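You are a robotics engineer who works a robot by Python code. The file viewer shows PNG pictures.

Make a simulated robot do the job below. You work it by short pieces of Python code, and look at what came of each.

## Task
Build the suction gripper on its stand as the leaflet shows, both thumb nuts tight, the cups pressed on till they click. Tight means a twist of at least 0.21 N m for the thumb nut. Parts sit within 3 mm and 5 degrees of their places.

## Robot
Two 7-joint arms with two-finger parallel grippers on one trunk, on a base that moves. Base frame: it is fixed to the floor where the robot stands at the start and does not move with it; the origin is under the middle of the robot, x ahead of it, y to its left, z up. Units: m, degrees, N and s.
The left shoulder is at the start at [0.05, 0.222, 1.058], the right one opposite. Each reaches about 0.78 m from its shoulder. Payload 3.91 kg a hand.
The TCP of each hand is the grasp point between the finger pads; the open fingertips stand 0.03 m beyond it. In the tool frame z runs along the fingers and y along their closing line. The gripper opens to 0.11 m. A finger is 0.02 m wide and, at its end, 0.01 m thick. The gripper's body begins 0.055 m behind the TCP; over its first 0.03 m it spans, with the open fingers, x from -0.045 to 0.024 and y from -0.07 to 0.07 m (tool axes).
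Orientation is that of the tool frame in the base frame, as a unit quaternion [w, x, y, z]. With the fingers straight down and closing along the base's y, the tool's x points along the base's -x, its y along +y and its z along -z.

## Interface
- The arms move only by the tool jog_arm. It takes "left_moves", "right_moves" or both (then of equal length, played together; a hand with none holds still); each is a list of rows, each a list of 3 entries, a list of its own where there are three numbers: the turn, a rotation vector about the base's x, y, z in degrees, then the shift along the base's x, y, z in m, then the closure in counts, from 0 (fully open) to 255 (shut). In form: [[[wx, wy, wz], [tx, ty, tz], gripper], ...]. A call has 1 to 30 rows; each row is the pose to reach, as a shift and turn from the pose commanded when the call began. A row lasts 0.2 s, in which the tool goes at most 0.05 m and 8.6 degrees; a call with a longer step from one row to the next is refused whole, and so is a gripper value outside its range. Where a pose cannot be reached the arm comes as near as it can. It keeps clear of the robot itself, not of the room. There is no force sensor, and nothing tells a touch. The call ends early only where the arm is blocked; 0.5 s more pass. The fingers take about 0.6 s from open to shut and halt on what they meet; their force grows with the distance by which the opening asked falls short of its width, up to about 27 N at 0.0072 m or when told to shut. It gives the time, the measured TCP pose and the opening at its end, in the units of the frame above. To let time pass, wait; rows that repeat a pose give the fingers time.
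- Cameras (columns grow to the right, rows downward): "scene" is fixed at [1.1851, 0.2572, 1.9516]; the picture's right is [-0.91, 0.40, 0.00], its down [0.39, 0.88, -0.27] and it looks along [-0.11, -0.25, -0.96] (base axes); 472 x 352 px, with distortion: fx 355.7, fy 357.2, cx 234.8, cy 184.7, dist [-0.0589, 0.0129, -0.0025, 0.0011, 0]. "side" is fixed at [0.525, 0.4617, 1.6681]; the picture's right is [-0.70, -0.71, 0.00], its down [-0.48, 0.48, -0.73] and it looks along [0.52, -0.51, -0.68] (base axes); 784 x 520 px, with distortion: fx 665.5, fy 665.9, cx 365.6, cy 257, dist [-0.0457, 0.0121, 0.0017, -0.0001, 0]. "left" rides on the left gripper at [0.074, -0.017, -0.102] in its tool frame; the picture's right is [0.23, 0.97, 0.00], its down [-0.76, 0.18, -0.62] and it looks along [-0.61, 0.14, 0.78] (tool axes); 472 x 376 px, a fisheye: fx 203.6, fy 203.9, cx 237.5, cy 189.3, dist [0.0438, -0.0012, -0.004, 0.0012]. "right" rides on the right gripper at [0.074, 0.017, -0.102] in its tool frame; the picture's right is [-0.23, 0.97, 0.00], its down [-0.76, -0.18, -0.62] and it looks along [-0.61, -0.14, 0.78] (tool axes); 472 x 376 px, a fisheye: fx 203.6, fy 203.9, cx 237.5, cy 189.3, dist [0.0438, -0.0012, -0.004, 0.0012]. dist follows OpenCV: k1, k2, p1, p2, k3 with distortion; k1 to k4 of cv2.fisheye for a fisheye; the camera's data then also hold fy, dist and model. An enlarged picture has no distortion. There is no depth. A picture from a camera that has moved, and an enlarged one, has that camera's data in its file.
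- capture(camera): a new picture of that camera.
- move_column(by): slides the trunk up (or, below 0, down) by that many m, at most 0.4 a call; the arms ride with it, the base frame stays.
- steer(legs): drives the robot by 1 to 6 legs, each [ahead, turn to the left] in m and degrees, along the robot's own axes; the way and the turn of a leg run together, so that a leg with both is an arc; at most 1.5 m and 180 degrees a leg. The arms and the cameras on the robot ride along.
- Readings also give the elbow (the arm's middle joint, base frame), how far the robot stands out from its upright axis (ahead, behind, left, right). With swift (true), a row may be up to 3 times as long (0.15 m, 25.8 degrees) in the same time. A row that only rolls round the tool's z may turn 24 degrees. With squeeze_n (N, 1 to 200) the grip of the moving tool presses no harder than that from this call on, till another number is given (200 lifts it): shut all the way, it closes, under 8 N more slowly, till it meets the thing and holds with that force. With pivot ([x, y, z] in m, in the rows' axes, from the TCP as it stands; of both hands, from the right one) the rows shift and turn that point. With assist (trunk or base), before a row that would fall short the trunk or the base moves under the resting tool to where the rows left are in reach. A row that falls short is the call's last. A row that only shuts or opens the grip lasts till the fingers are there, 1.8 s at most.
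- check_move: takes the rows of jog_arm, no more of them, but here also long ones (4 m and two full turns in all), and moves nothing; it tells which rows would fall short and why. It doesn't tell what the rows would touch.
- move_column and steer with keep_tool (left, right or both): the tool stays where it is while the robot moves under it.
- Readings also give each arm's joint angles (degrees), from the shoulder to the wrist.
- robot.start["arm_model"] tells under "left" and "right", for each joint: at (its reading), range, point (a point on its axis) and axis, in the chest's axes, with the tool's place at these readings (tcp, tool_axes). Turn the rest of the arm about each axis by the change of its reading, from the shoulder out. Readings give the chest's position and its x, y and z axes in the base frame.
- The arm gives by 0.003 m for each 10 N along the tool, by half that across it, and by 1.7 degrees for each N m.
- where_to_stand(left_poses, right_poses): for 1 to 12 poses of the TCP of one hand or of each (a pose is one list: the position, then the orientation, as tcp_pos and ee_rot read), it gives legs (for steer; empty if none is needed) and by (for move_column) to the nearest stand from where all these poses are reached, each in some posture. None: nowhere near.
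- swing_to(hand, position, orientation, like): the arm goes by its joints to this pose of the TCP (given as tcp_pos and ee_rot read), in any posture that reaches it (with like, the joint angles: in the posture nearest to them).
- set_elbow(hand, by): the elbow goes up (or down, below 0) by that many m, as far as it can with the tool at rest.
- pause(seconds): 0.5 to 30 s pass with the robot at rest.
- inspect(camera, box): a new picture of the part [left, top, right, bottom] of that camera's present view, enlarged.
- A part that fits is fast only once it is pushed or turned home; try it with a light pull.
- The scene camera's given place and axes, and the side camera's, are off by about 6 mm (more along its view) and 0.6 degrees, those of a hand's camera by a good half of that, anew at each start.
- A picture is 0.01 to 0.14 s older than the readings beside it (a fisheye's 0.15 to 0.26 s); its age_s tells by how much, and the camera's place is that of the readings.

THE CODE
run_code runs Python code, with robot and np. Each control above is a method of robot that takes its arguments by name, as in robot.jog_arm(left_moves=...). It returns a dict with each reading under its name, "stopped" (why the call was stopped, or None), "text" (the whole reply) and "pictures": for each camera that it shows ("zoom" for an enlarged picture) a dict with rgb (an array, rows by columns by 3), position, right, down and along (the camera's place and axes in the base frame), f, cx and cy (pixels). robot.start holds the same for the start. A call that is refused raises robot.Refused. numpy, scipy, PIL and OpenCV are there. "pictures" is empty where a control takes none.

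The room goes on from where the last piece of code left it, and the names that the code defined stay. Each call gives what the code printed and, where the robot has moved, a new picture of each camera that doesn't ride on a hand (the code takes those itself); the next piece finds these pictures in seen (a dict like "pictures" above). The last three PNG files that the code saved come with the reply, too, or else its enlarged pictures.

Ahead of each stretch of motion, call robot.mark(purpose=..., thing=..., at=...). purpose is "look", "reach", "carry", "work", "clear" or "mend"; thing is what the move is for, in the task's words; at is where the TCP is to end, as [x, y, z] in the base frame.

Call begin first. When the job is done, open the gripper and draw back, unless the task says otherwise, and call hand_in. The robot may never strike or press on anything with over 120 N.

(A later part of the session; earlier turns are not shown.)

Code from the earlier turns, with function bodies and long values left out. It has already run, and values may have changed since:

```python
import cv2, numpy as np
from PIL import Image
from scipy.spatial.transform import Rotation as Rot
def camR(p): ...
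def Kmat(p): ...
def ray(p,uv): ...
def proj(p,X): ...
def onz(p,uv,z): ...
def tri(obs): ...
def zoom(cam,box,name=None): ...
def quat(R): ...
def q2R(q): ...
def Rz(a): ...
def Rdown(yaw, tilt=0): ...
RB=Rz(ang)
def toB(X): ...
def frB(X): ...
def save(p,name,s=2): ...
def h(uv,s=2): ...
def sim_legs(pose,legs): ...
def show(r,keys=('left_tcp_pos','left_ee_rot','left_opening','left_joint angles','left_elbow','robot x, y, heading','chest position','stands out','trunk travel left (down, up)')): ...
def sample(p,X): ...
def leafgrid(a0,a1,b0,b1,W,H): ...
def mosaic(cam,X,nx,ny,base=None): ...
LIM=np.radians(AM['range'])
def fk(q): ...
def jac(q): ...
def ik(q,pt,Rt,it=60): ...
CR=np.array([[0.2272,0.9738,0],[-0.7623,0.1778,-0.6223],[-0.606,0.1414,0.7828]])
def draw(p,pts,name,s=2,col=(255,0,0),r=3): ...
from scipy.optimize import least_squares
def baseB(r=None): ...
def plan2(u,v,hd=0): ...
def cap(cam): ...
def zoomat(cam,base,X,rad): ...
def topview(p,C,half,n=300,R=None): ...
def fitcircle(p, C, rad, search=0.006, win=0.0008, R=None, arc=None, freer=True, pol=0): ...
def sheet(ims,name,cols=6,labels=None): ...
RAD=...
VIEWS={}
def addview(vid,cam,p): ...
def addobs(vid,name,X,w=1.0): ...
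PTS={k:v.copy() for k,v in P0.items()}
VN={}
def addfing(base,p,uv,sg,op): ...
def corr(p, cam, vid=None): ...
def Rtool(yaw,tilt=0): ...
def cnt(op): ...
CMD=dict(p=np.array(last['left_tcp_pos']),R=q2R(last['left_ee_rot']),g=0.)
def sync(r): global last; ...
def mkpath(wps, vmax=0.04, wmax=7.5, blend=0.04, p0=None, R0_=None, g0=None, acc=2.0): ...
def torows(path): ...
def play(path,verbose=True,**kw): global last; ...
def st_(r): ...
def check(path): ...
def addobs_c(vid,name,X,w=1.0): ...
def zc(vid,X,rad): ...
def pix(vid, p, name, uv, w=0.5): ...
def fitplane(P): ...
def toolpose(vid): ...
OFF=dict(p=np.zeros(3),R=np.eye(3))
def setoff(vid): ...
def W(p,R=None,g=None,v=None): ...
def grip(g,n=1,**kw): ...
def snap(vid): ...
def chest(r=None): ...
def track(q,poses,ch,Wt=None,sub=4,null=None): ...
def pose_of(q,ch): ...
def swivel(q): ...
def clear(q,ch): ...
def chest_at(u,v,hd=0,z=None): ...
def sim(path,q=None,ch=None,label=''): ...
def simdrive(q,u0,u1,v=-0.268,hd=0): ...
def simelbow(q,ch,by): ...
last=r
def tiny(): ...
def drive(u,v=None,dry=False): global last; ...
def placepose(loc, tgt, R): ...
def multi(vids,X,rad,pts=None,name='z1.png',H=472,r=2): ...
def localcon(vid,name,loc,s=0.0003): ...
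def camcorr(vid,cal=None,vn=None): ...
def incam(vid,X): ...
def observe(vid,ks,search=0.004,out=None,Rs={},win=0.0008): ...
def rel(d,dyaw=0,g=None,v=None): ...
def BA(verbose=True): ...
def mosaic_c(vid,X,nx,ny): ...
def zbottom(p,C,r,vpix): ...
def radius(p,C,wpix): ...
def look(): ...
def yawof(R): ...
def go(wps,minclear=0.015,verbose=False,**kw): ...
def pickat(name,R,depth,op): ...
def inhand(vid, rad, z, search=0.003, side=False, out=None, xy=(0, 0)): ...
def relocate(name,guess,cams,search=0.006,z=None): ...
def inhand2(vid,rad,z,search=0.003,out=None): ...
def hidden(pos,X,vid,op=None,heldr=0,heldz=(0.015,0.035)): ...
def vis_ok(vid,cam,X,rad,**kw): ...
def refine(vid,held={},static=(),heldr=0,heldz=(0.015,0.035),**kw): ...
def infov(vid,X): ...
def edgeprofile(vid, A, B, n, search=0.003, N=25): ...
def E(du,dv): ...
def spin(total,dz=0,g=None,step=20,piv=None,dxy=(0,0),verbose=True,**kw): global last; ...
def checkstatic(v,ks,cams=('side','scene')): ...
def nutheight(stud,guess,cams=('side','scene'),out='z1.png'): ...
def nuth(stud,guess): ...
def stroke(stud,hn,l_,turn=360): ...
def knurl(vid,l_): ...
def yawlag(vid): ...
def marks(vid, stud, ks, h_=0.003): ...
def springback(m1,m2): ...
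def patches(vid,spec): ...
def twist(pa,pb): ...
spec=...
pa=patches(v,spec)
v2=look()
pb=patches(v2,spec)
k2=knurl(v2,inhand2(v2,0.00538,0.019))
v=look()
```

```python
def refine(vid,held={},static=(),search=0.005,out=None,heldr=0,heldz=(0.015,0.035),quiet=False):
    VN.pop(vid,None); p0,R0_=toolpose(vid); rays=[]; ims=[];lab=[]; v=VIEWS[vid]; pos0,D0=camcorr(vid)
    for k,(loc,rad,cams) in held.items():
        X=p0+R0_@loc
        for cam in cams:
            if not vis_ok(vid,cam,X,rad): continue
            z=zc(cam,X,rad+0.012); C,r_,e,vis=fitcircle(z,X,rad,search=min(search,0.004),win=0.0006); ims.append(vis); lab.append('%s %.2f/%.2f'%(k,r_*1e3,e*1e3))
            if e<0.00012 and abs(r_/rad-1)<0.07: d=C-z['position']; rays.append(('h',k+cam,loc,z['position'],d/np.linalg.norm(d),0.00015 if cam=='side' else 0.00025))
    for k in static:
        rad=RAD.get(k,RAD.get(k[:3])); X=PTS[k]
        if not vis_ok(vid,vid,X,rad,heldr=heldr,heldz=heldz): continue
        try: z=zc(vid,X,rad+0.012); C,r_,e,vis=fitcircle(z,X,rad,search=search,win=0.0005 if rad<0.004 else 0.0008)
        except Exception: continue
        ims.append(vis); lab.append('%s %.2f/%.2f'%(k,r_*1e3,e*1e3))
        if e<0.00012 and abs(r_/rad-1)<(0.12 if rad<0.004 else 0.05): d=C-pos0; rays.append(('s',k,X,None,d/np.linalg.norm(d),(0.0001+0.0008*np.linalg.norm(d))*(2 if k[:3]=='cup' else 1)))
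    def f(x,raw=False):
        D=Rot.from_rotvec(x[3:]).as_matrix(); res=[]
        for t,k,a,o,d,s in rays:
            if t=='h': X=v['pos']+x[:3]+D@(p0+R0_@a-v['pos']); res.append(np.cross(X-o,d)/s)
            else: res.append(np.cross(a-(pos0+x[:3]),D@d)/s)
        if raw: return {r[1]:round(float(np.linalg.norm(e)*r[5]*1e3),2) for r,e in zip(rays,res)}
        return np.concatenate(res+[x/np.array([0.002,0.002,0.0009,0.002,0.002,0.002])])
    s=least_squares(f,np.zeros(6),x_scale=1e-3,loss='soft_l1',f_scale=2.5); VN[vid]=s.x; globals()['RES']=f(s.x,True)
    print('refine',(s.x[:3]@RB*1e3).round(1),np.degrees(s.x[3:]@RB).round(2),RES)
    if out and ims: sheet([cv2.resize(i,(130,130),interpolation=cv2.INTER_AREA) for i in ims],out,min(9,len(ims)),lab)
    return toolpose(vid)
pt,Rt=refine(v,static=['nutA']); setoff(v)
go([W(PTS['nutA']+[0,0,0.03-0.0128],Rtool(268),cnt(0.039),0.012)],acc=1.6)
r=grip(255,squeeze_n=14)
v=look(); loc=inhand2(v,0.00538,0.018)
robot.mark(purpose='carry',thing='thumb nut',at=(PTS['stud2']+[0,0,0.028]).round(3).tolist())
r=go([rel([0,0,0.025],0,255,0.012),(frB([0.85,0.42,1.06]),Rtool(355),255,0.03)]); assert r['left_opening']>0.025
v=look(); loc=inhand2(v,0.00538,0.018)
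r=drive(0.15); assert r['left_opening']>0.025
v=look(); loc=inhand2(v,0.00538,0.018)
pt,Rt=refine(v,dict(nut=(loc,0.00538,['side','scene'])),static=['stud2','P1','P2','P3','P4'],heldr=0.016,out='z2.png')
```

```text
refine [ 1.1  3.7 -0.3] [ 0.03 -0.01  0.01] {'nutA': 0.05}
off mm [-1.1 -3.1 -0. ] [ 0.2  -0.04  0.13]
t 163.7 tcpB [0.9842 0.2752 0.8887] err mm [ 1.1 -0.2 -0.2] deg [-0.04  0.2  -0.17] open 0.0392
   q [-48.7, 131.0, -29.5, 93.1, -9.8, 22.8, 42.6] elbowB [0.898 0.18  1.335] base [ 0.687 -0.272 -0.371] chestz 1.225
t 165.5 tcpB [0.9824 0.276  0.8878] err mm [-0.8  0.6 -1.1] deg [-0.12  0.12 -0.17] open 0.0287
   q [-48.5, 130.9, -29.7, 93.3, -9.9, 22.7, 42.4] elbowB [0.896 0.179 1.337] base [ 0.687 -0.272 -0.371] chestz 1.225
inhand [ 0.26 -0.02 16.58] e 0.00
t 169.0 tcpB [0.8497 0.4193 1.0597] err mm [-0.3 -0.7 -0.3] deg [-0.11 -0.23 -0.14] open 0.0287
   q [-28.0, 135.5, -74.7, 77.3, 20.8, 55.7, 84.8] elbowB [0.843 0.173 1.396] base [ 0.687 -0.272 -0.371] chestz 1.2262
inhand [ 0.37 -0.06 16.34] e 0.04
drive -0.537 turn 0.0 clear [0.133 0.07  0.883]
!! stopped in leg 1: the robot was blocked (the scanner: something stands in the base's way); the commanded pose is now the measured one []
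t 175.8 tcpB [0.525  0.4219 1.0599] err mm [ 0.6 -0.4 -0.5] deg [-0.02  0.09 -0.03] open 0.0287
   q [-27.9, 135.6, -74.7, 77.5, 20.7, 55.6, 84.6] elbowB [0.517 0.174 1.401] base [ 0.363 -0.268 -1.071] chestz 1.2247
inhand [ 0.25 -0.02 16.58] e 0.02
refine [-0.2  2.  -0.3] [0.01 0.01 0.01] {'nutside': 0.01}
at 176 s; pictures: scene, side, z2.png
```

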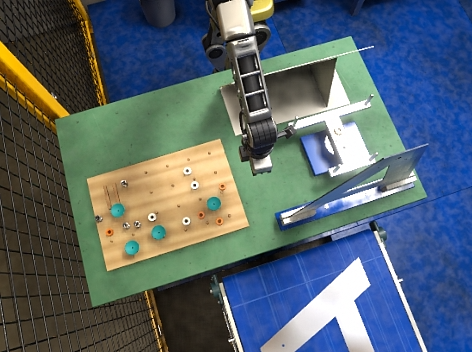

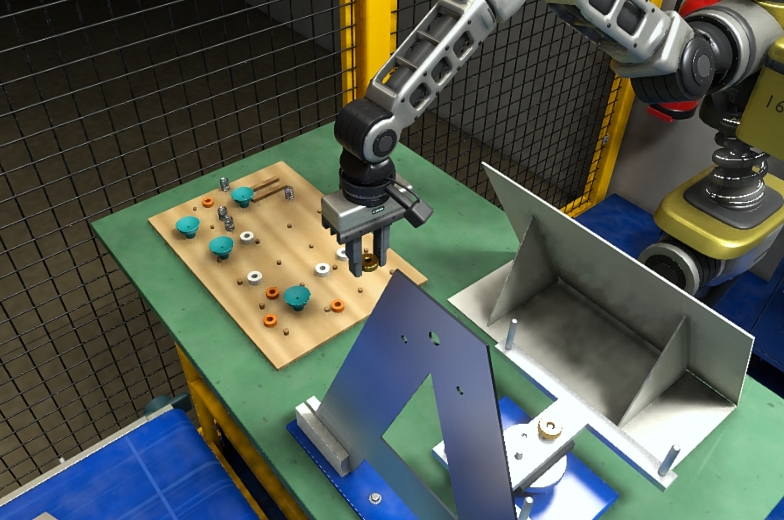

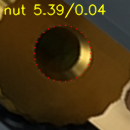

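```python
def steer(legs):
    global last
    r=robot.steer(legs=legs); last=r
    extra=[l for l in r['text'].split('\n') if l.split(':')[0] not in r]
    if r['stopped'] or extra: print('!!',r['stopped'],extra)
    p,R=sync(r); CMD.update(p=p,R=R); OFF.update(p=np.zeros(3),R=np.eye(3)); st_(r); return r
r=steer([[-0.015,5.0],[-0.15,0],[-0.035,-2.8]])
v=look(); loc=inhand2(v,0.00538,0.017)
pt,Rt=refine(v,dict(nut=(loc,0.00538,['side','scene'])),static=['stud2','P1','P2','P3','P4'],heldr=0.016,out='z2.png')
```

```text
t 178.4 tcpB [0.2966 0.4147 1.0616] err mm [-0.4 -0.2  0.4] deg [ 0.    0.04 -0.01] open 0.0287
   q [-28.0, 135.6, -74.7, 77.5, 20.7, 55.5, 84.6] elbowB [0.295 0.165 1.396] base [ 0.158 -0.282  1.129] chestz 1.2254
inhand [ 0.39 -0.05 16.41] e 0.00
refine [ 0.9  2.  -0.5] [0.   0.05 0.07] {'stud2': 0.41, 'P1': 0.25, 'P3': 0.02, 'P4': 0.18}
at 178 s; pictures: scene, side, z2.png
```

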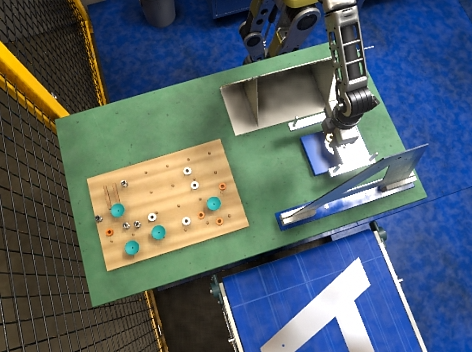

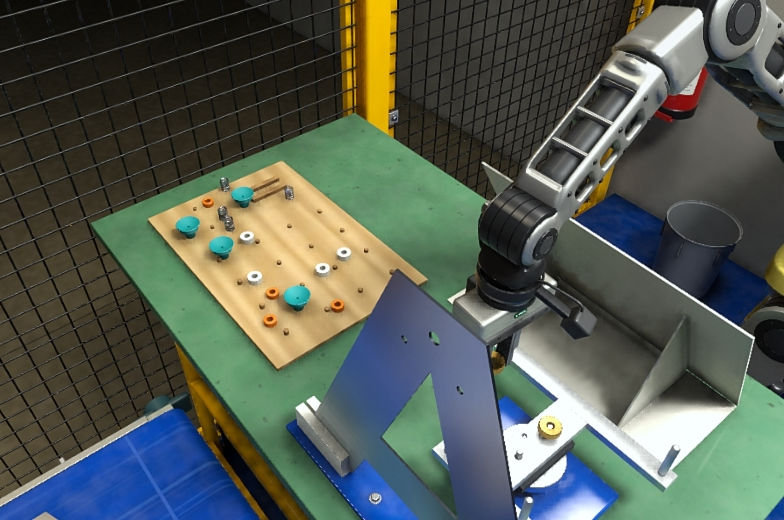

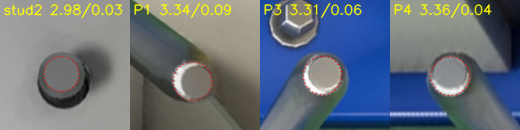

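```python
VB=-0.286
loc=np.array([0.0003,0,0.0165]); setoff(v)
Rp=Rtool(440); pp=PTS['stud2']+[0,0,0.0152+0.004]-Rp@loc
r=go([W(pp+[0,0,0.035],Rtool(425),255,0.025),W(pp,Rp,255,0.012)],verbose=True)
v=look(); l_=inhand2(v,0.00538,0.0165)
PTS['nut1']=PTS['stud1']+[0,0,0.003]
pt,Rt=refine(v,dict(nut=(loc,0.00538,['side','scene'])),static=['nut1','P1','P2','P3','P4'],heldr=0.016,out='z2.png')
e=(pt+Rt@loc-PTS['stud2'])@RB; print((e*1e3).round(2))
```

```text
off mm [-1.1 -2.3  0.9] [-0.   -0.01 -0.08]
sim rows 15 q [-36. 124. -80.  76.  36.  50. 150.] J2 12 [0.105 0.061 0.356] err 0.0001
t 181.7 tcpB [0.2236 0.424  0.9823] err mm [ 1.3 -1.  -0.1] deg [-0.08 -0.07 -0.11] open 0.0287
   q [-41.7, 124.6, -78.9, 76.4, 42.5, 52.4, 146.9] elbowB [0.305 0.201 1.338] base [ 0.158 -0.282  1.029] chestz 1.2253
inhand [ 0.51 -0.05 16.13] e 0.00
refine [-1.6 -0.1  0. ] [-0.    0.01  0.  ] {'nut1': 0.02}
[-0.95 -1.76 20.79]
at 182 s; pictures: scene, side, z2.png
```

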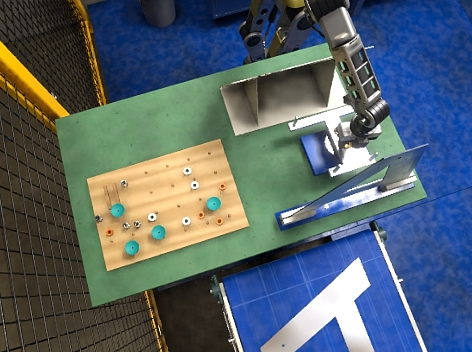

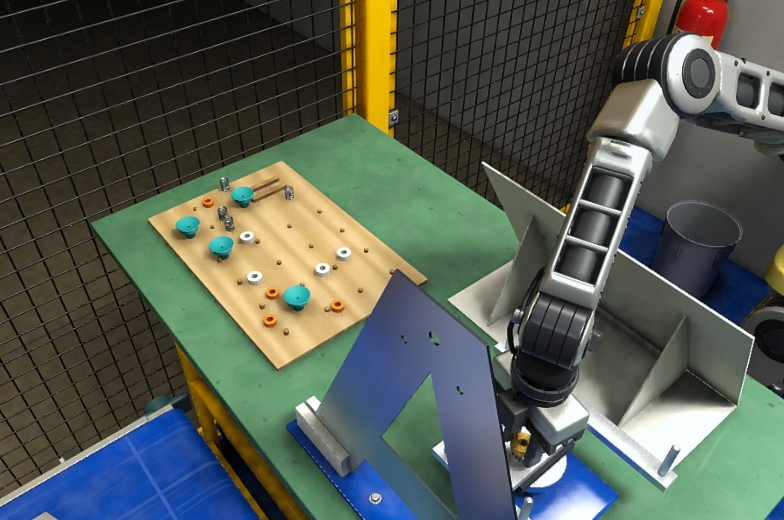

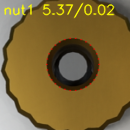

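```python
robot.mark(purpose='work',thing='thumb nut',at=(PTS['stud2']+[0,0,0.021]).round(3).tolist())
r=go([rel([-e[0]*0.85,-e[1]*0.85,-0.004],0,255,0.003)],acc=1.0)
v=look(); pt,Rt=refine(v,static=['nut1'],heldr=0.016); e=(pt+Rt@loc-PTS['stud2'])@RB; print((e*1e3).round(2))
r=go([rel([-e[0]*0.8,-e[1]*0.8,-0.001],0,255,0.002),rel([-e[0]*0.8,-e[1]*0.8,0.0098-e[2]],0,255,0.003)],acc=1.0)
v=look(); l_=inhand2(v,0.00538,0.0165); pt,Rt=refine(v,static=['nut1'],heldr=0.016); e=(pt+Rt@l_-PTS['stud2'])@RB; print((e*1e3).round(2))
assert abs(l_[2]-0.0163)<0.002 and np.hypot(*e[:2])<0.0012
r=spin(-360,dz=-0.002,step=14,swift=True)
h2,v,vis=nuth('stud2',0.0083); l_=inhand2(v,0.00538,0.0165)
Zs=multi([v,'side'],PTS['stud2']+[0,0,0.005],0.03,[PTS['stud2']+[0,0,h2]])
```

```text
t 183.3 tcpB [0.2249 0.4265 0.9779] err mm [ 1.7  0.  -0.5] deg [-0.08 -0.07 -0.11] open 0.0287
   q [-42.2, 123.9, -78.0, 75.6, 42.2, 52.2, 147.3] elbowB [0.302 0.204 1.332] base [ 0.158 -0.282  1.029] chestz 1.2253
refine [-0.4  1.5  0. ] [0.01 0.   0.  ] {'nut1': 0.02}
[ 1.03 -0.02 15.64]
t 184.3 tcpB [0.2247 0.426  0.9702] err mm [ 2.4 -0.5 -2.4] deg [-0.24 -0.06 -0.11] open 0.0287
   q [-42.5, 123.1, -77.3, 75.4, 42.1, 51.5, 147.3] elbowB [0.298 0.205 1.33 ] base [ 0.158 -0.282  1.029] chestz 1.2253
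inhand [ 0.29 -0.12 16.07] e 0.00
refine [-0.7  0.8  0. ] [0.01 0.   0.  ] {'nut1': 0.01}
[-0.12 -0.36  9.72]
t 190.0 tcpB [0.2251 0.426  0.9695] err mm [ 2.8 -0.5 -1.1] deg [-0.32  0.02 -0.2 ] open 0.0287
   q [41.2, 118.5, -94.1, 75.0, -48.9, 54.2, -159.8] elbowB [0.112 0.214 1.32 ] base [ 0.158 -0.282  1.029] chestz 1.2256
  h 6.77 lat 0.06 e 0.02 inhand [-0.06  0.   16.87] e 0.02
at 190 s; pictures: scene, side, z1.png
```

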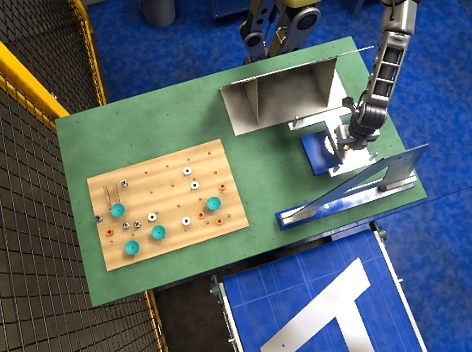

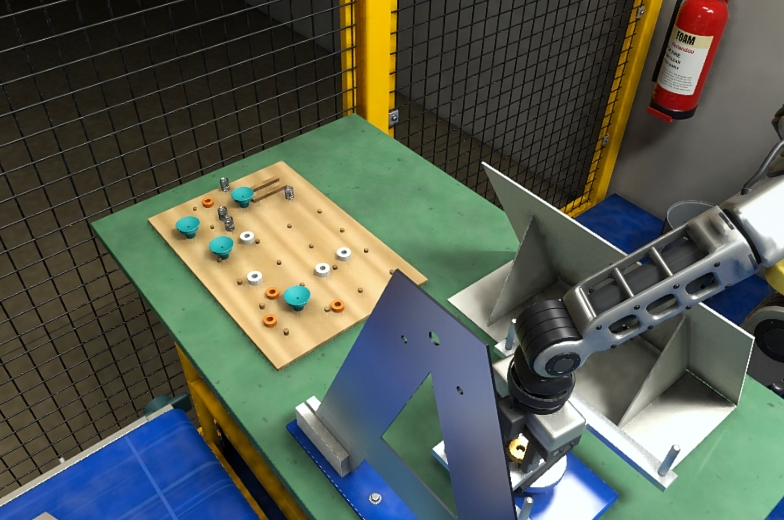

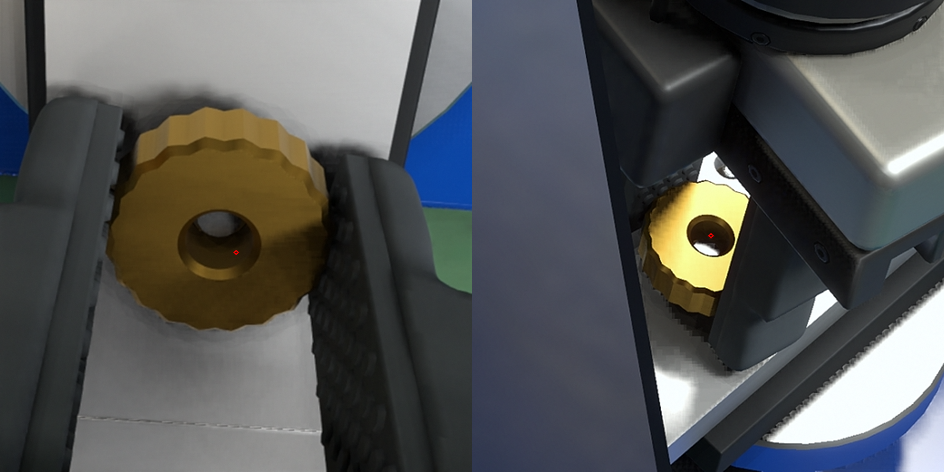

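```python
hn=h2
for i in range(2):
    h2,l_,v,vis=stroke('stud2',hn,l_,turn=374); assert hn-h2>0.0009; hn=h2
grip(cnt(0.037),verbose=False); d=(CMD['R']@np.array([l_[0],0,0]))@RB
spin(374,dxy=d[:2]*0.8,step=23,swift=True,verbose=False); grip(255,verbose=False,squeeze_n=19)
v=look(); l_=inhand2(v,0.00538,0.018); k0=knurl(v,l_); print(k0[:3],last['left_joint angles'])
spin(-378,dz=-0.0012,step=17,swift=True)
h2,v,vis=nuth('stud2',0.003); l_=inhand2(v,0.00538,0.018); k=knurl(v,l_); print(k[:3])
save(VIEWS[v]['pic'],'l.png',1.5)
```

```text
h 5.45 lat 0.03 e 0.02 inhand [-2.25 -0.04 17.1 ] e 0.02
   open 0.0284 yaw lag -0.11 cam -0.08 J7 -159.8
  h 4.23 lat 0.03 e 0.02 inhand [-0.58  0.   17.66] e 0.02
   open 0.0287 yaw lag -0.36 cam -0.46 J7 -160.4
inhand [ 3.89 -0.04 18.16] e 0.00
(20, 3.69, np.float64(2.27)) [-45.3, 122.5, -76.5, 74.1, 44.3, 52.4, 160.9]
t 220.3 tcpB [0.2247 0.4287 0.9671] err mm [ 2.  -0.1 -0.7] deg [-0.38  0.28  0.11] open 0.0286
   q [40.8, 117.8, -94.2, 74.0, -48.4, 54.3, -164.1] elbowB [0.12  0.215 1.313] base [ 0.158 -0.282  1.029] chestz 1.2259
  h 2.93 lat 0.03 e 0.02 inhand [ 2.06  0.04 18.5 ] e 0.03
(20, -1.14, np.float64(2.45))
at 220 s; pictures: scene, side, l.png
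```

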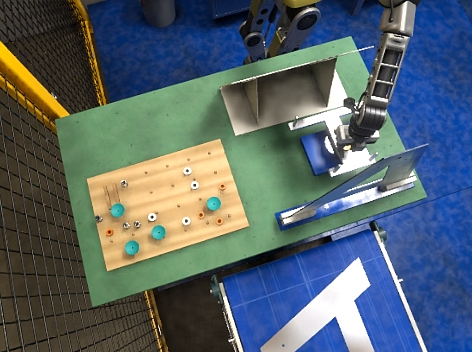

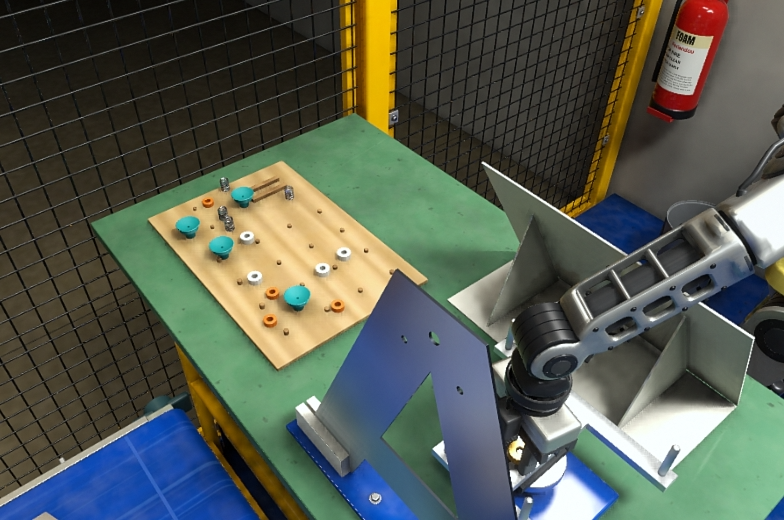

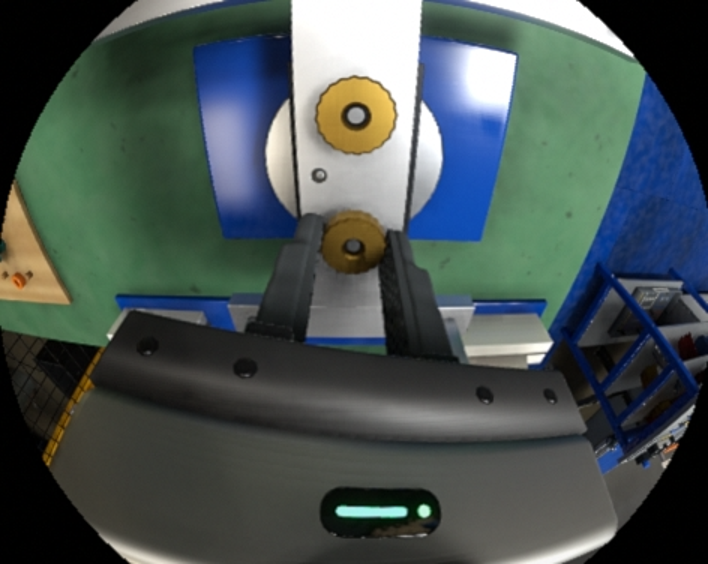

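```python
spec=[((131,33),0.866),((343,37),0.866),((150,158),0.866),((320,158),0.866),((237,78),0.949),((435,210),0.25),((40,195),0.856),((360,205),0.86),((410,195),0.1)]
pa=patches(v,spec)
r=grip(cnt(0.038)); v2=look(); pb=patches(v2,spec); twist(pa,pb)
k2=knurl(v2,inhand2(v2,0.00538,0.018)); print(k2[:3]); tiny()
```

```text
t 221.0 tcpB [0.2237 0.4299 0.967 ] err mm [ 0.9  1.1 -0.8] deg [ 0.18  0.16 -0.21] open 0.0374
   q [40.9, 118.0, -94.3, 74.2, -48.6, 53.7, -164.2] elbowB [0.118 0.214 1.318] base [ 0.158 -0.282  1.029] chestz 1.2259
camera moved mm [0.76 3.98 0.68] turned deg [ 0.03  -0.556  2.636] -> 1.55 N m n 40 res 0.00059
inhand [ 3.42 -0.85 18.28] e 0.02
(20, -0.95, np.float64(2.36))
at 221 s; pictures: scene, side, t.png
```

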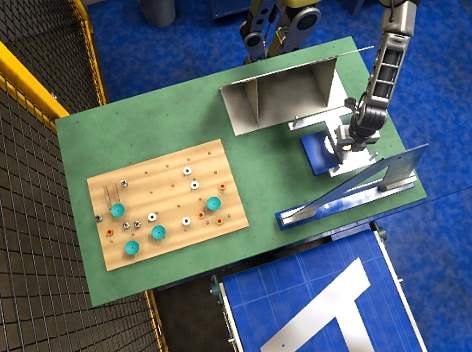

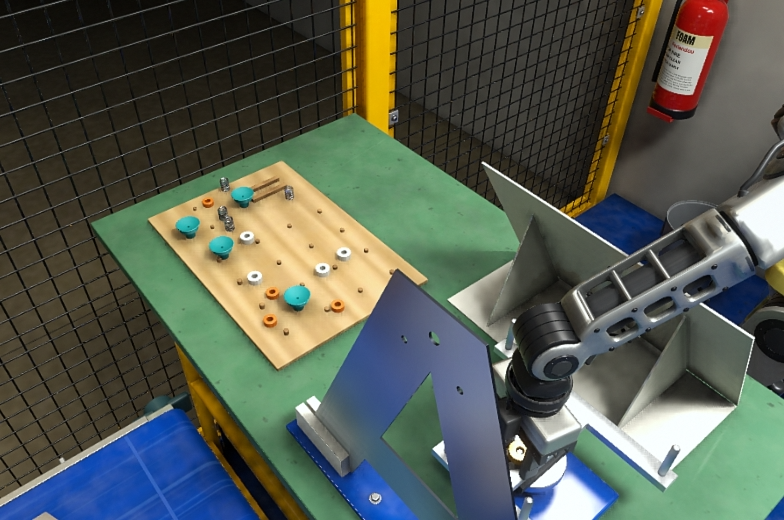

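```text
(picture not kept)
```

```python
def hold(n=1,**kw): return play([(CMD['p'],CMD['R'],CMD['g'])]*n,verbose=False,**kw)
def worldphase(vid,k): return round((k[1]+yawof(toolpose(vid)[1])*0)%18,2)
l_=inhand2(v2,0.00538,0.018); d=(CMD['R']@np.array([l_[0],l_[1],0]))@RB
spin(62,dxy=d[:2]*0.9,step=20,swift=True,verbose=False); grip(255,verbose=False,squeeze_n=20)
v=look(); l_=inhand2(v,0.00538,0.018); k0=knurl(v,l_); print(k0[:3],yawlag(v),last['left_opening'],VIEWS[v]['pic']['age_s'])
def spinhold(total,step,nh=2,dz=0):
    global last
    n=int(np.ceil(abs(total)/step))+1; w=np.ones(n); w[0]=w[-1]=0.5; f=np.r_[np.cumsum(w)/w.sum(),np.ones(nh)]
    r=robot.jog_arm(left_moves=[[[0,0,round(float(total*a),3)],[0,0,round(float(dz*a),5)],int(round(CMD['g']))] for a in f]); last=r
    if r['stopped']: print('!!',r['stopped'])
    CMD.update(R=Rz(total)@CMD['R'],p=CMD['p']+[0,0,dz]); return r
r=spinhold(-58,7); st_(r)
v=look(); l_=inhand2(v,0.00538,0.018); k=knurl(v,l_); print(k[:3],yawlag(v)); h2,_,_=nuth('stud2',0.003)
pc=corr(VIEWS[v]['pic'],'left',v)
pa=patches(v,spec)
r=grip(cnt(0.038),n=2); v2=look(); pb=patches(v2,spec); twist(pa,pb)
k2=knurl(v2,inhand2(v2,0.00538,0.018)); print(k2[:3],yawlag(v2)); tiny()
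```

```text
inhand [ 3.4  -0.85 18.31] e 0.02
inhand [-1.8   0.04 17.58] e 0.02
(20, 7.16, np.float64(2.29)) lag -0.00 / 0.04 0.0286 0.182
t 226.2 tcpB [0.2255 0.4261 0.9674] err mm [ 2.8  0.4 -0.4] deg [-0.08  0.09  0.21] open 0.0293
   q [39.9, 118.4, -94.0, 75.2, -48.0, 53.2, -159.7] elbowB [0.118 0.213 1.321] base [ 0.158 -0.282  1.029] chestz 1.2259
inhand [-0.31  0.07 18.29] e 0.03
(20, -0.44, np.float64(2.29)) lag 0.21 / 0.25
  h 2.89 lat 0.03 e 0.00 t 227.0 tcpB [0.2244 0.4259 0.9684] err mm [1.7 0.2 0.6] deg [-0.08  0.09  0.21] open 0.0385
   q [39.9, 118.5, -93.9, 75.2, -48.0, 53.3, -159.7] elbowB [0.118 0.213 1.321] base [ 0.158 -0.282  1.029] chestz 1.2259
camera moved mm [-0.14  0.06 -1.09] turned deg [ 0.015 -0.041  0.006] -> 0.00 N m n 46 res 9e-05
inhand [-0.06  0.07 19.49] e 0.03
(20, -0.56, np.float64(2.34)) lag 0.21 / 0.27
at 227 s; pictures: scene, side, t.png
```

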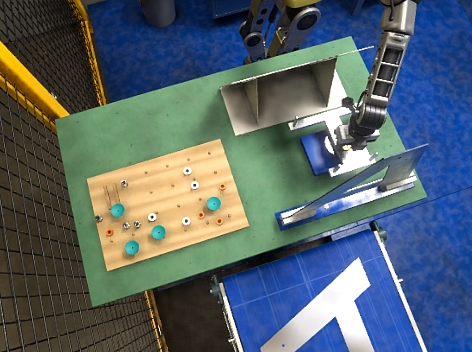

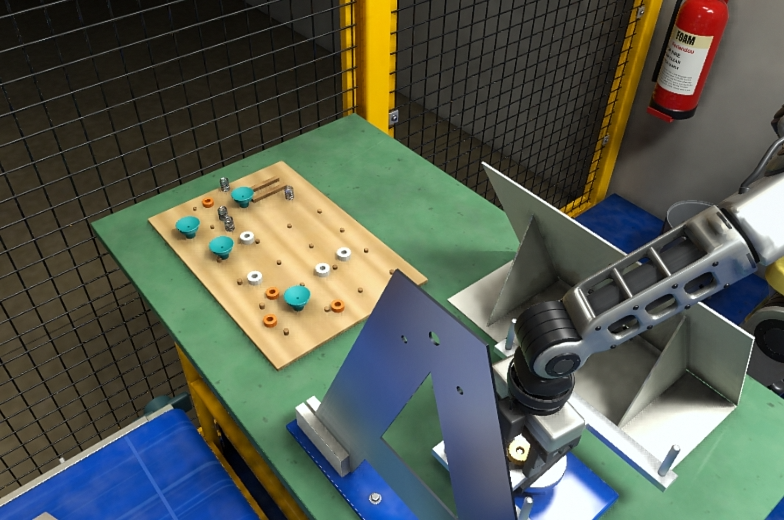

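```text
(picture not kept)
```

```python
r=grip(255,n=2,squeeze_n=20,verbose=False)
v=look(); l0=inhand2(v,0.00538,0.019); z_a=(r['left_tcp_pos'][2]+toolpose(v)[0][2])/2; pa=patches(v,spec)
r=play(mkpath([rel([0,0,-0.0075],0,255,0.003)],acc=1.0)+[(CMD['p']+[0,0,-0.0075],CMD['R'],255)]*2)
v=look(); l1=inhand2(v,0.00538,0.018); z_b=(r['left_tcp_pos'][2]+toolpose(v)[0][2])/2; pb=patches(v,spec); twist(pa,pb)
print('commanded 7.5, moved by readings %.2f mm, by nut in hand %.2f mm'%((z_a-z_b)*1e3,(l0[2]-l1[2])*1e3))
tiny()
```

```text
inhand [-0.25  0.07 19.39] e 0.03
t 229.5 tcpB [0.2237 0.4252 0.966 ] err mm [ 1.  -0.5  5.7] deg [0.16 0.   0.46] open 0.0293
   q [40.1, 118.1, -94.5, 75.0, -47.8, 52.8, -159.8] elbowB [0.118 0.212 1.319] base [ 0.158 -0.282  1.029] chestz 1.2263
inhand [-0.17  0.05 17.07] e 0.04
camera moved mm [0.32 0.03 2.62] turned deg [ 0.1   -0.227 -0.137] -> 0.08 N m n 46 res 8e-05
commanded 7.5, moved by readings 2.61 mm, by nut in hand 2.32 mm
at 230 s; pictures: scene, side, t.png
```

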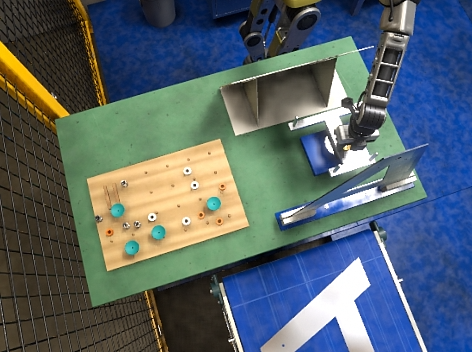

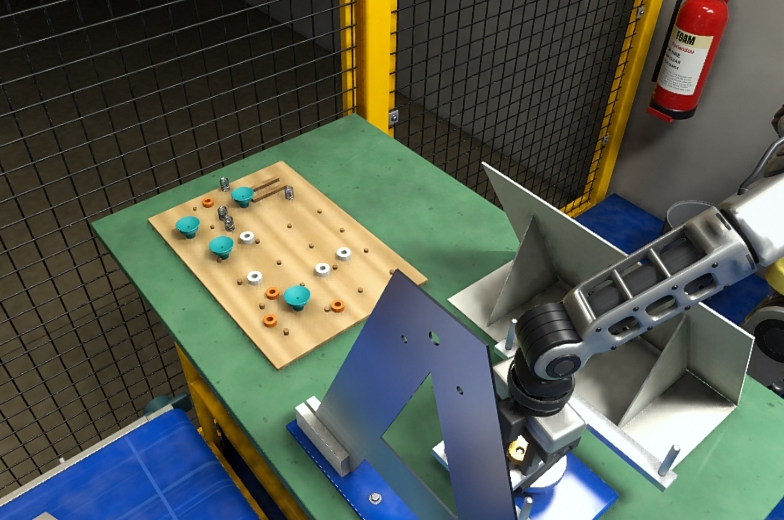

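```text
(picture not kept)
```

```python
play(mkpath([rel([0,0,0.0065],0,255,0.005)],acc=1.0),verbose=False)
grip(cnt(0.037),verbose=False)
spin(55,step=20,swift=True,verbose=False); grip(255,verbose=False,squeeze_n=200)
v=look(); l_=inhand2(v,0.00538,0.018); k0=knurl(v,l_); print(k0[:3],yawlag(v),last['left_opening'])
r=spinhold(-50,8,nh=1); st_(r)
v=look(); l_=inhand2(v,0.00538,0.018); k=knurl(v,l_); print(k[:3],yawlag(v),'slip mod 18: %.1f'%((k0[1]-k[1])%18)); h2,_,_=nuth('stud2',0.003)
r=grip(cnt(0.038)); tiny()
```

```text
inhand [-5.22  0.85 23.78] e 0.10
(18, -0.15, np.float64(2.34)) lag 0.23 / 0.21 0.0291
t 234.5 tcpB [0.2243 0.426  0.9652] err mm [ 1.6  0.3 -1.6] deg [-0.16  0.01  0.6 ] open 0.0285
   q [39.2, 118.3, -94.1, 75.1, -46.9, 52.7, -155.0] elbowB [0.119 0.215 1.319] base [ 0.158 -0.282  1.029] chestz 1.2253
inhand [ 0.31 -0.1  16.84] e 0.02
(20, -6.59, np.float64(2.36)) lag 0.60 / 0.65 slip mod 18: 6.4
  h 2.89 lat 0.03 e 0.02 t 235.1 tcpB [0.2242 0.4259 0.9652] err mm [ 1.5  0.3 -1.6] deg [-0.16  0.01  0.02] open 0.0387
   q [39.3, 118.2, -94.2, 75.1, -47.0, 52.7, -155.6] elbowB [0.119 0.215 1.319] base [ 0.158 -0.282  1.029] chestz 1.2253
at 235 s; pictures: scene, side, t.png
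```

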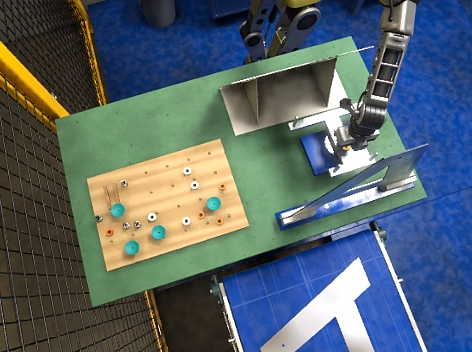

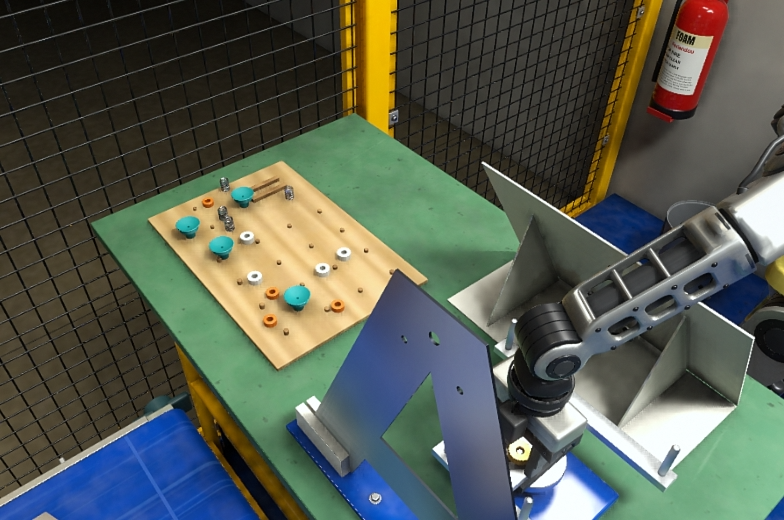

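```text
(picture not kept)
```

```python
PEGS=[(u,v_,0.004,0.866) for u in(0.628,0.700,0.772,0.844) for v_ in(0.290,0.360,0.430,0.509)]+[(0.932,0.475,0.004,0.866),(1.002,0.475,0.004,0.866)]
PEGS+=[(u,v_,0.0065,0.868) for u in(0.953,0.9825) for v_ in np.arange(0.298,0.372,0.004)]
DIM=dict(wht=0.0127,org=0.011,spr=0.0095,cup=0.022)
LEFT=[k+c for k in('wht','spr','org','cup') for c in 'ABCD']
def fclear(name,yaw,gap=0.004,tipz=0.858):
    c=toB(PTS[name]); r0=DIM[name[:3]]; y=np.array([np.cos(np.radians(yaw+90)),np.sin(np.radians(yaw+90))]); x=np.array([y[1],-y[0]]); best=1
    obs=PEGS+[(*toB(PTS[k])[:2],DIM[k[:3]],PTS[k][2]) for k in LEFT if k!=name]
    for u,v_,r_,top in obs:
        if top<tipz-0.001: continue
        d=np.array([u,v_])-c[:2]; a=abs(d@y); l=abs(d@x); th=0.0105 if top<tipz+0.02 else 0.0155
        best=min(best,np.hypot(max(r0-a,a-(r0+gap+th),0),max(l-0.010,0))-r_)
    return best
yaws=np.arange(60,240,15); print('     ',yaws)
for k in LEFT:
    tz=dict(wht=0.858,org=0.858,spr=0.867,cup=0.872)[k[:3]]
    print(k,toB(PTS[k]).round(3),[int(min(20,fclear(k,y,tipz=tz)*1e3)) for y in yaws])
```

```text
[ 60  75  90 105 120 135 150 165 180 195 210 225]
whtA [0.86  0.441 0.868] [4, 0, -2, -4, -4, -4, -4, -1, 1, 2, 1, 4]
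whtB [0.761 0.485 0.868] [11, 9, 9, 5, 0, -4, -4, -4, -2, 3, 7, 11]
whtC [0.704 0.382 0.868] [8, 12, 11, 6, 3, -1, -4, -4, -4, -4, 0, 4]
whtD [0.713 0.329 0.868] [6, 12, 17, 20, 13, 8, 9, 6, 1, 2, 2, 1]
sprA [0.918 0.31  0.882] [3, 3, 4, 3, 3, 4, 8, 12, 18, 14, 8, 4]
sprB [1.021 0.396 0.882] [19, 19, 15, 14, 16, 15, 14, 17, 17, 19, 19, 17]
sprC [0.942 0.445 0.882] [-1, 0, 0, -1, 2, 8, 8, 4, 2, 4, 3, 1]
sprD [0.909 0.45  0.882] [-1, 0, 0, -1, 2, 6, 5, 4, 9, 11, 7, 1]
orgA [1.001 0.446 0.866] [11, 14, 17, 13, 10, 5, 0, -1, 0, -2, 1, 7]
orgB [0.712 0.481 0.866] [4, 2, 0, 0, 0, 0, 3, 4, 0, 1, 1, 0]
orgC [0.662 0.517 0.866] [7, 4, 4, 5, 3, 5, 2, 1, 2, 1, 2, 8]
orgD [0.62  0.412 0.866] [9, 8, 4, 1, -2, -4, -4, -4, -4, -1, 2, 5]
cupA [0.954 0.392 0.886] [19, 19, 20, 19, 20, 20, 17, 9, 6, 7, 6, 11]
cupB [0.938 0.517 0.886] [20, 20, 20, 20, 20, 20, 20, 20, 20, 20, 20, 20]
cupC [0.849 0.497 0.886] [20, 20, 20, 20, 20, 20, 20, 20, 20, 20, 20, 20]
cupD [0.662 0.462 0.886] [20, 20, 20, 20, 20, 20, 20, 20, 20, 20, 20, 20]
at 235 s; pictures: none, as the robot has not moved
```

```python
def go(wps,minclear=0.012,nh=0,verbose=False,**kw):
    path=mkpath(wps,**kw); ch=chest(); Q=track(np.radians(last['left_joint angles']),path,ch,[4,4,2,2,1,1,1]); c=[clear(x,ch) for x in Q]
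    err=max(np.linalg.norm(pose_of(x,ch)[0]-w[0])+0.1*Rot.from_matrix(pose_of(x,ch)[1]@w[1].T).magnitude() for x,w in zip(Q,path))
    m=np.degrees(np.minimum(Q-LIM[:,0],LIM[:,1]-Q)).min(0); cl=[min(x['leaf'] for x in c),min(x['A'] for x in c),max(x['umax'] for x in c)]
    ok=cl[0]>minclear and cl[1]>0.008 and cl[2]<1.102 and err<0.002
    if not ok or m.min()<4 or cl[0]<0.02: print('sim q',np.degrees(Q[-1]).round(0),'J%d %.0f'%(m.argmin()+1,m.min()),np.round(cl,3),'err %.4f'%err)
    assert ok,'path refused by own check'
    r=play(path+[path[-1]]*nh,verbose=False); assert not r['stopped']
    if verbose: st_(r)
    return r
def brief(tag=''):
    r=last; print(tag,'t%.0f'%r['time_s'],toB(r['left_tcp_pos']),'open',r['left_opening'],'q',[int(x) for x in r['left_joint angles']],'elbz %.2f'%r['left_elbow'][2],'base',baseB().round(3))
def drive(u,v=None):
    global last
    v=VB if v is None else v
    s=baseB(); D=u-s[0]
    A=np.array([D*np.pi/360/0.005,1/1.0]); b=-np.array([(s[1]+D*np.sin(np.radians(s[2]))-v)/0.005,s[2]/1.0]); a=float(A@b/(A@A))
    if abs(a)<0.3: a=0.
    q=np.radians(last['left_joint angles']); pth=sim_legs(s,[[D,a]]); c=[clear(q,chest_at(*x)) for x in pth[::2]]
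    cl=min(x['leaf'] for x in c),min(x['A'] for x in c),max(x['umax'] for x in c)
    assert cl[0]>0.015 and cl[1]>0.012 and cl[2]<1.102, ('drive clearance',cl)
    r=robot.steer(legs=[[round(float(D),4),round(a,2)]]); last=r
    extra=[l for l in r['text'].split('\n') if l.split(':')[0] not in r]
    if r['stopped'] or extra: print('!!',r['stopped'],extra)
    p,R=sync(r); CMD.update(p=p,R=R); OFF.update(p=np.zeros(3),R=np.eye(3)); brief('drove'); assert not r['stopped']
    return r
def ahead(X,R,ub):
    # pose to take now so that after the drive to ub the tool is at X,R
    s=baseB(); D=ub-s[0]
    A=np.array([D*np.pi/360/0.005,1/1.0]); b=-np.array([(s[1]+D*np.sin(np.radians(s[2]))-VB)/0.005,s[2]/1.0]); a=float(A@b/(A@A)); a=a if abs(a)>=0.3 else 0
    e=sim_legs(s,[[D,a]])[-1]; Tn=Rz(s[2]-e[2])
    return frB([s[0],s[1],0])+Tn@(np.array(X)-frB([e[0],e[1],0])),Tn@R
def setoff(vid):
    p,R=toolpose(vid); OFF['p']=CMD['p']-p; OFF['R']=CMD['R']@R.T
RAD.update(wht=0.00538,org=0.00538,cup=0.0218)
ZC=1.062
def fetch(name,yaw,ub,op,tilt=0,leaveyaw=None,hover=0.055,lift=0.05):
    R=Rtool(yaw,tilt); X=PTS[name].copy(); X[2]=ZC-0.01; OFF.update(p=np.zeros(3),R=np.eye(3))
    Xa,Ra=ahead(X,R if leaveyaw is None else Rtool(leaveyaw),ub)
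    up=CMD['p']+[0,0,lift]; up[2]=min(up[2],Xa[2])
    robot.mark(purpose='clear',thing=THING[0],at=Xa.round(3).tolist())
    go([(up,None,CMD['g'],0.025),(Xa,Ra,cnt(op),0.035)])
    THING[0]=WORD[name[:3]]; robot.mark(purpose='reach',thing=THING[0],at=(PTS[name]+[0,0,0.02]).round(3).tolist())
    drive(ub)
    go([(PTS[name]-R[:,2]*hover,R,cnt(op),0.03)],nh=1); brief('hover')
    return look()
WORD=dict(wht='white spacer',spr='spring',org='orange collar',cup='cup'); THING=['thumb nut']
v=fetch('whtB',90,0.655,0.0345,lift=0.075)
pt,Rt=refine(v,static=['whtB','whtC','whtA','orgB','cupC','cupD'],out='z2.png')
```

```text
drove t240 [0.7632 0.4832 1.0508] open 0.0344 q [33, 113, -78, 51, -46, 73, -155] elbz 1.31 base [ 0.651 -0.279 -1.171]
hover t242 [0.7598 0.4854 0.9236] open 0.0344 q [39, 99, -100, 43, -33, 59, -162] elbz 1.25 base [ 0.651 -0.279 -1.171]
refine [ 0.7  1.3 -1.2] [-0.01 -0.02  0.07] {'whtB': 0.03, 'whtC': 0.03, 'whtA': 0.1, 'orgB': 0.12, 'cupC': 0.24, 'cupD': 0.22}
at 242 s; pictures: scene, side, z2.png
```

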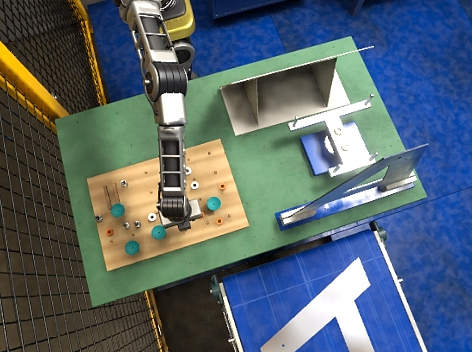

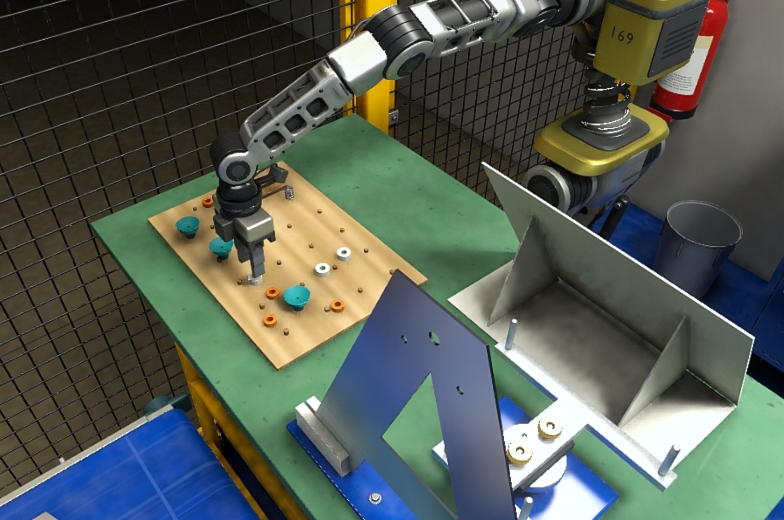

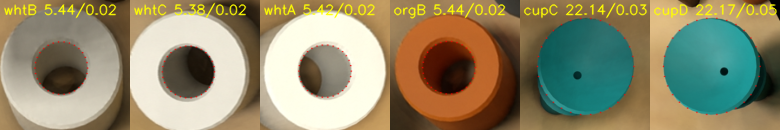

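```python
checkstatic(v,['P1','P2','P3','P4'])
def inhand3(vid,rad,z,search=0.003):
    p,R=toolpose(vid); X=p+R@np.array([0,0,z]); zz=zc(vid,X,rad+0.012); pos=zz['position']
    C,r_,e,vis=fitcircle(zz,X,rad,search=search); a=(pos-p)@R; d=(C-pos)@R
    ly=a+d*(0.00002-a[1])/d[1]; lr=a+d*rad/r_; lz=a+d*(z-a[2])/d[2]
    print('inhand at z',(lz*1e3).round(2),'z by y %.1f by r %.1f e %.2f'%(ly[2]*1e3,lr[2]*1e3,e*1e3)); return lz,ly,lr,vis
HELD={}
def take(name,yaw,depth,op,sq,tilt=0):
    setoff(v); R=Rtool(yaw,tilt); pg=PTS[name]-R[:,2]*(0.03-depth)
    go([W(pg,R,cnt(op),0.012)],acc=1.5); grip(255,verbose=False,squeeze_n=sq)
    vid=look(); HELD.update(name=name,z=0.03-depth,tilt=tilt,op=last['left_opening']); LEFT.remove(name); brief('grip')
    return vid
def bring(post,yaw,ub,gap,height,loc,leaveyaw=None):
    # carry so that the part's underside is gap above the post's top
    R=Rtool(yaw,HELD['tilt']); X=PTS[post]+[0,0,gap+height]-R@loc; OFF.update(p=np.zeros(3),R=np.eye(3))
    robot.mark(purpose='carry',thing=THING[0],at=(X-[0,0,gap+0.03]).round(3).tolist())
    Xa,Ra=ahead(X,R,ub)
    go([rel([0,0,0.04],0,255,0.018),(Xa,Ra,255,0.032)]); assert abs(last['left_opening']-HELD['op'])<0.0015,'lost'
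    drive(ub); assert abs(last['left_opening']-HELD['op'])<0.0015,'lost'
    globals()['last']=robot.pause(seconds=0.5)
    return look()
v=take('whtB',90,0.0098,0.0335,9)
lz,ly,lr,vis=inhand3(v,0.00538,HELD['z'])
v=bring('P4',104,0.145,0.042,0.0118,lz)
lz,ly,lr,vis=inhand3(v,0.00538,HELD['z'])
PTS['nut2']=PTS['stud2']+[0,0,0.003]
pt,Rt=refine(v,static=['P4','P3','P1','P2','nut1','nut2'],heldr=0.013,heldz=(0.02,0.032),out='z2.png')
print(((pt+Rt@lz-PTS['P4'])@RB*1e3).round(2))
Zs=multi([v],PTS['P4'],0.04,[PTS['P4'],pt+Rt@lz])
```

```text
P1 ['side [-0.26  0.03] r3.31', 'scene [-0.06  0.22] r3.32']
P2 ['side [-0.01  0.12] r3.31', 'scene [ 0.04 -0.03] r3.39']
P3 ['scene [ 0.11 -0.03] r3.30']
P4 ['side [0.01 0.02] r3.24', 'scene [ 0.26 -0.  ] r3.24']
grip t245 [0.76   0.4835 0.8896] open 0.0238 q [37, 93, -107, 39, -25, 56, -165] elbz 1.22 base [ 0.651 -0.279 -1.171]
inhand at z [ 0.25  0.17 20.2 ] z by y 19.1 by r 10.1 e 0.06
drove t250 [0.1574 0.4896 1.0645] open 0.0238 q [34, 117, -88, 49, -37, 72, -153] elbz 1.32 base [ 0.14  -0.284  1.329]
inhand at z [ 0.73 -0.02 20.2 ] z by y 20.5 by r 20.4 e 0.02
refine [-0.2  0.4  0.4] [-0.02 -0.02  0.06] {'P3': 0.22, 'nut2': 0.23}
[-5.69  1.61 53.9 ]
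at 251 s; pictures: scene, side, z2.png, z1.png
```

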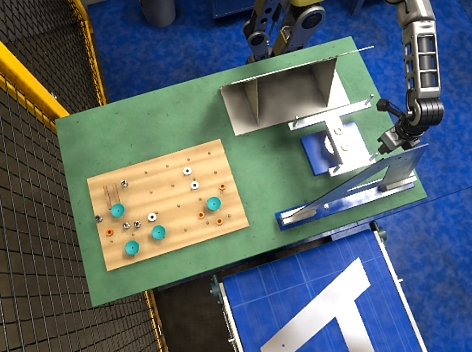

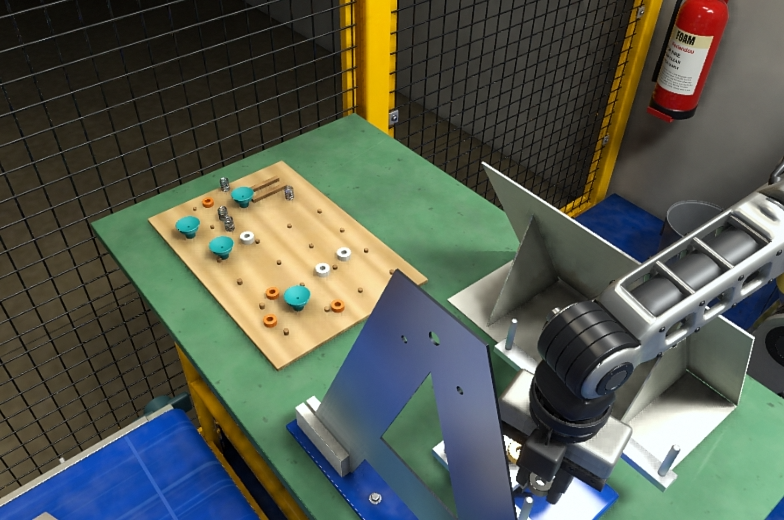

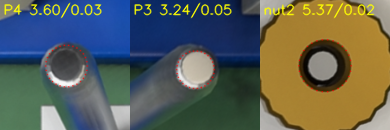

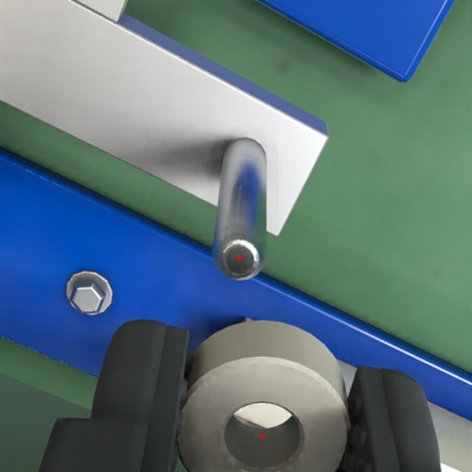

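```python
for k in('P1','P2','P3','P4'): RAD[k]=0.0033
def engage(post,loc,height,pt,Rt,deep=0.008,rad=0.00538,out='z1.png'):
    e=pt+Rt@loc-PTS[post]; dz=e[2]-height; Rw=Rtool(yawof(Rt),HELD['tilt']); dR=Rw@Rt.T
    sh=-np.array([e[0],e[1],0])+Rt@loc-Rw@loc; p0=CMD['p'].copy(); Rn=dR@CMD['R']
    go([(p0+sh+[0,0,-(dz-0.012)],Rn,255,0.016),(p0+sh+[0,0,-(dz+deep)],Rn,255,0.008)],acc=1.5,nh=1)
    vid=look(); lz,ly,lr,vis=inhand3(vid,rad,loc[2]); p,R=toolpose(vid)
    print('moved in hand',((lz-loc)*1e3).round(2),'open',last['left_opening'],'tcp',toB(p))
    Z=zc(vid,p+R@loc,0.022); im=cv2.resize(Z['rgb'],(300,300),interpolation=cv2.INTER_AREA); Image.fromarray(im).save(out)
    return lz,ly,lr
def setdown(dz,op,v_=0.014):
    go([rel([0,0,-dz],0,255,v_)],acc=1.5); grip(cnt(op),verbose=False); brief('set')
l2=engage('P4',lz,0.0118,pt,Rt)
assert np.linalg.norm(l2[0]-lz)<0.0012
setdown(0.058-0.008-0.0006,0.034)
v=look(); Zs=multi([v],PTS['P4']-[0,0,0.035],0.035,name='z2.png',H=300)
```

```text
inhand at z [ 0.77 -0.02 20.2 ] z by y 20.5 by r 19.8 e 0.03
moved in hand [0.03 0.01 0.  ] open 0.0238 tcp [0.1633 0.4887 1.0146]
set t255 [0.1639 0.4879 0.9674] open 0.0343 q [41, 108, -103, 49, -33, 61, -154] elbz 1.28 base [ 0.139 -0.283  1.329]
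at 255 s; pictures: scene, side, z1.png, z2.png
```

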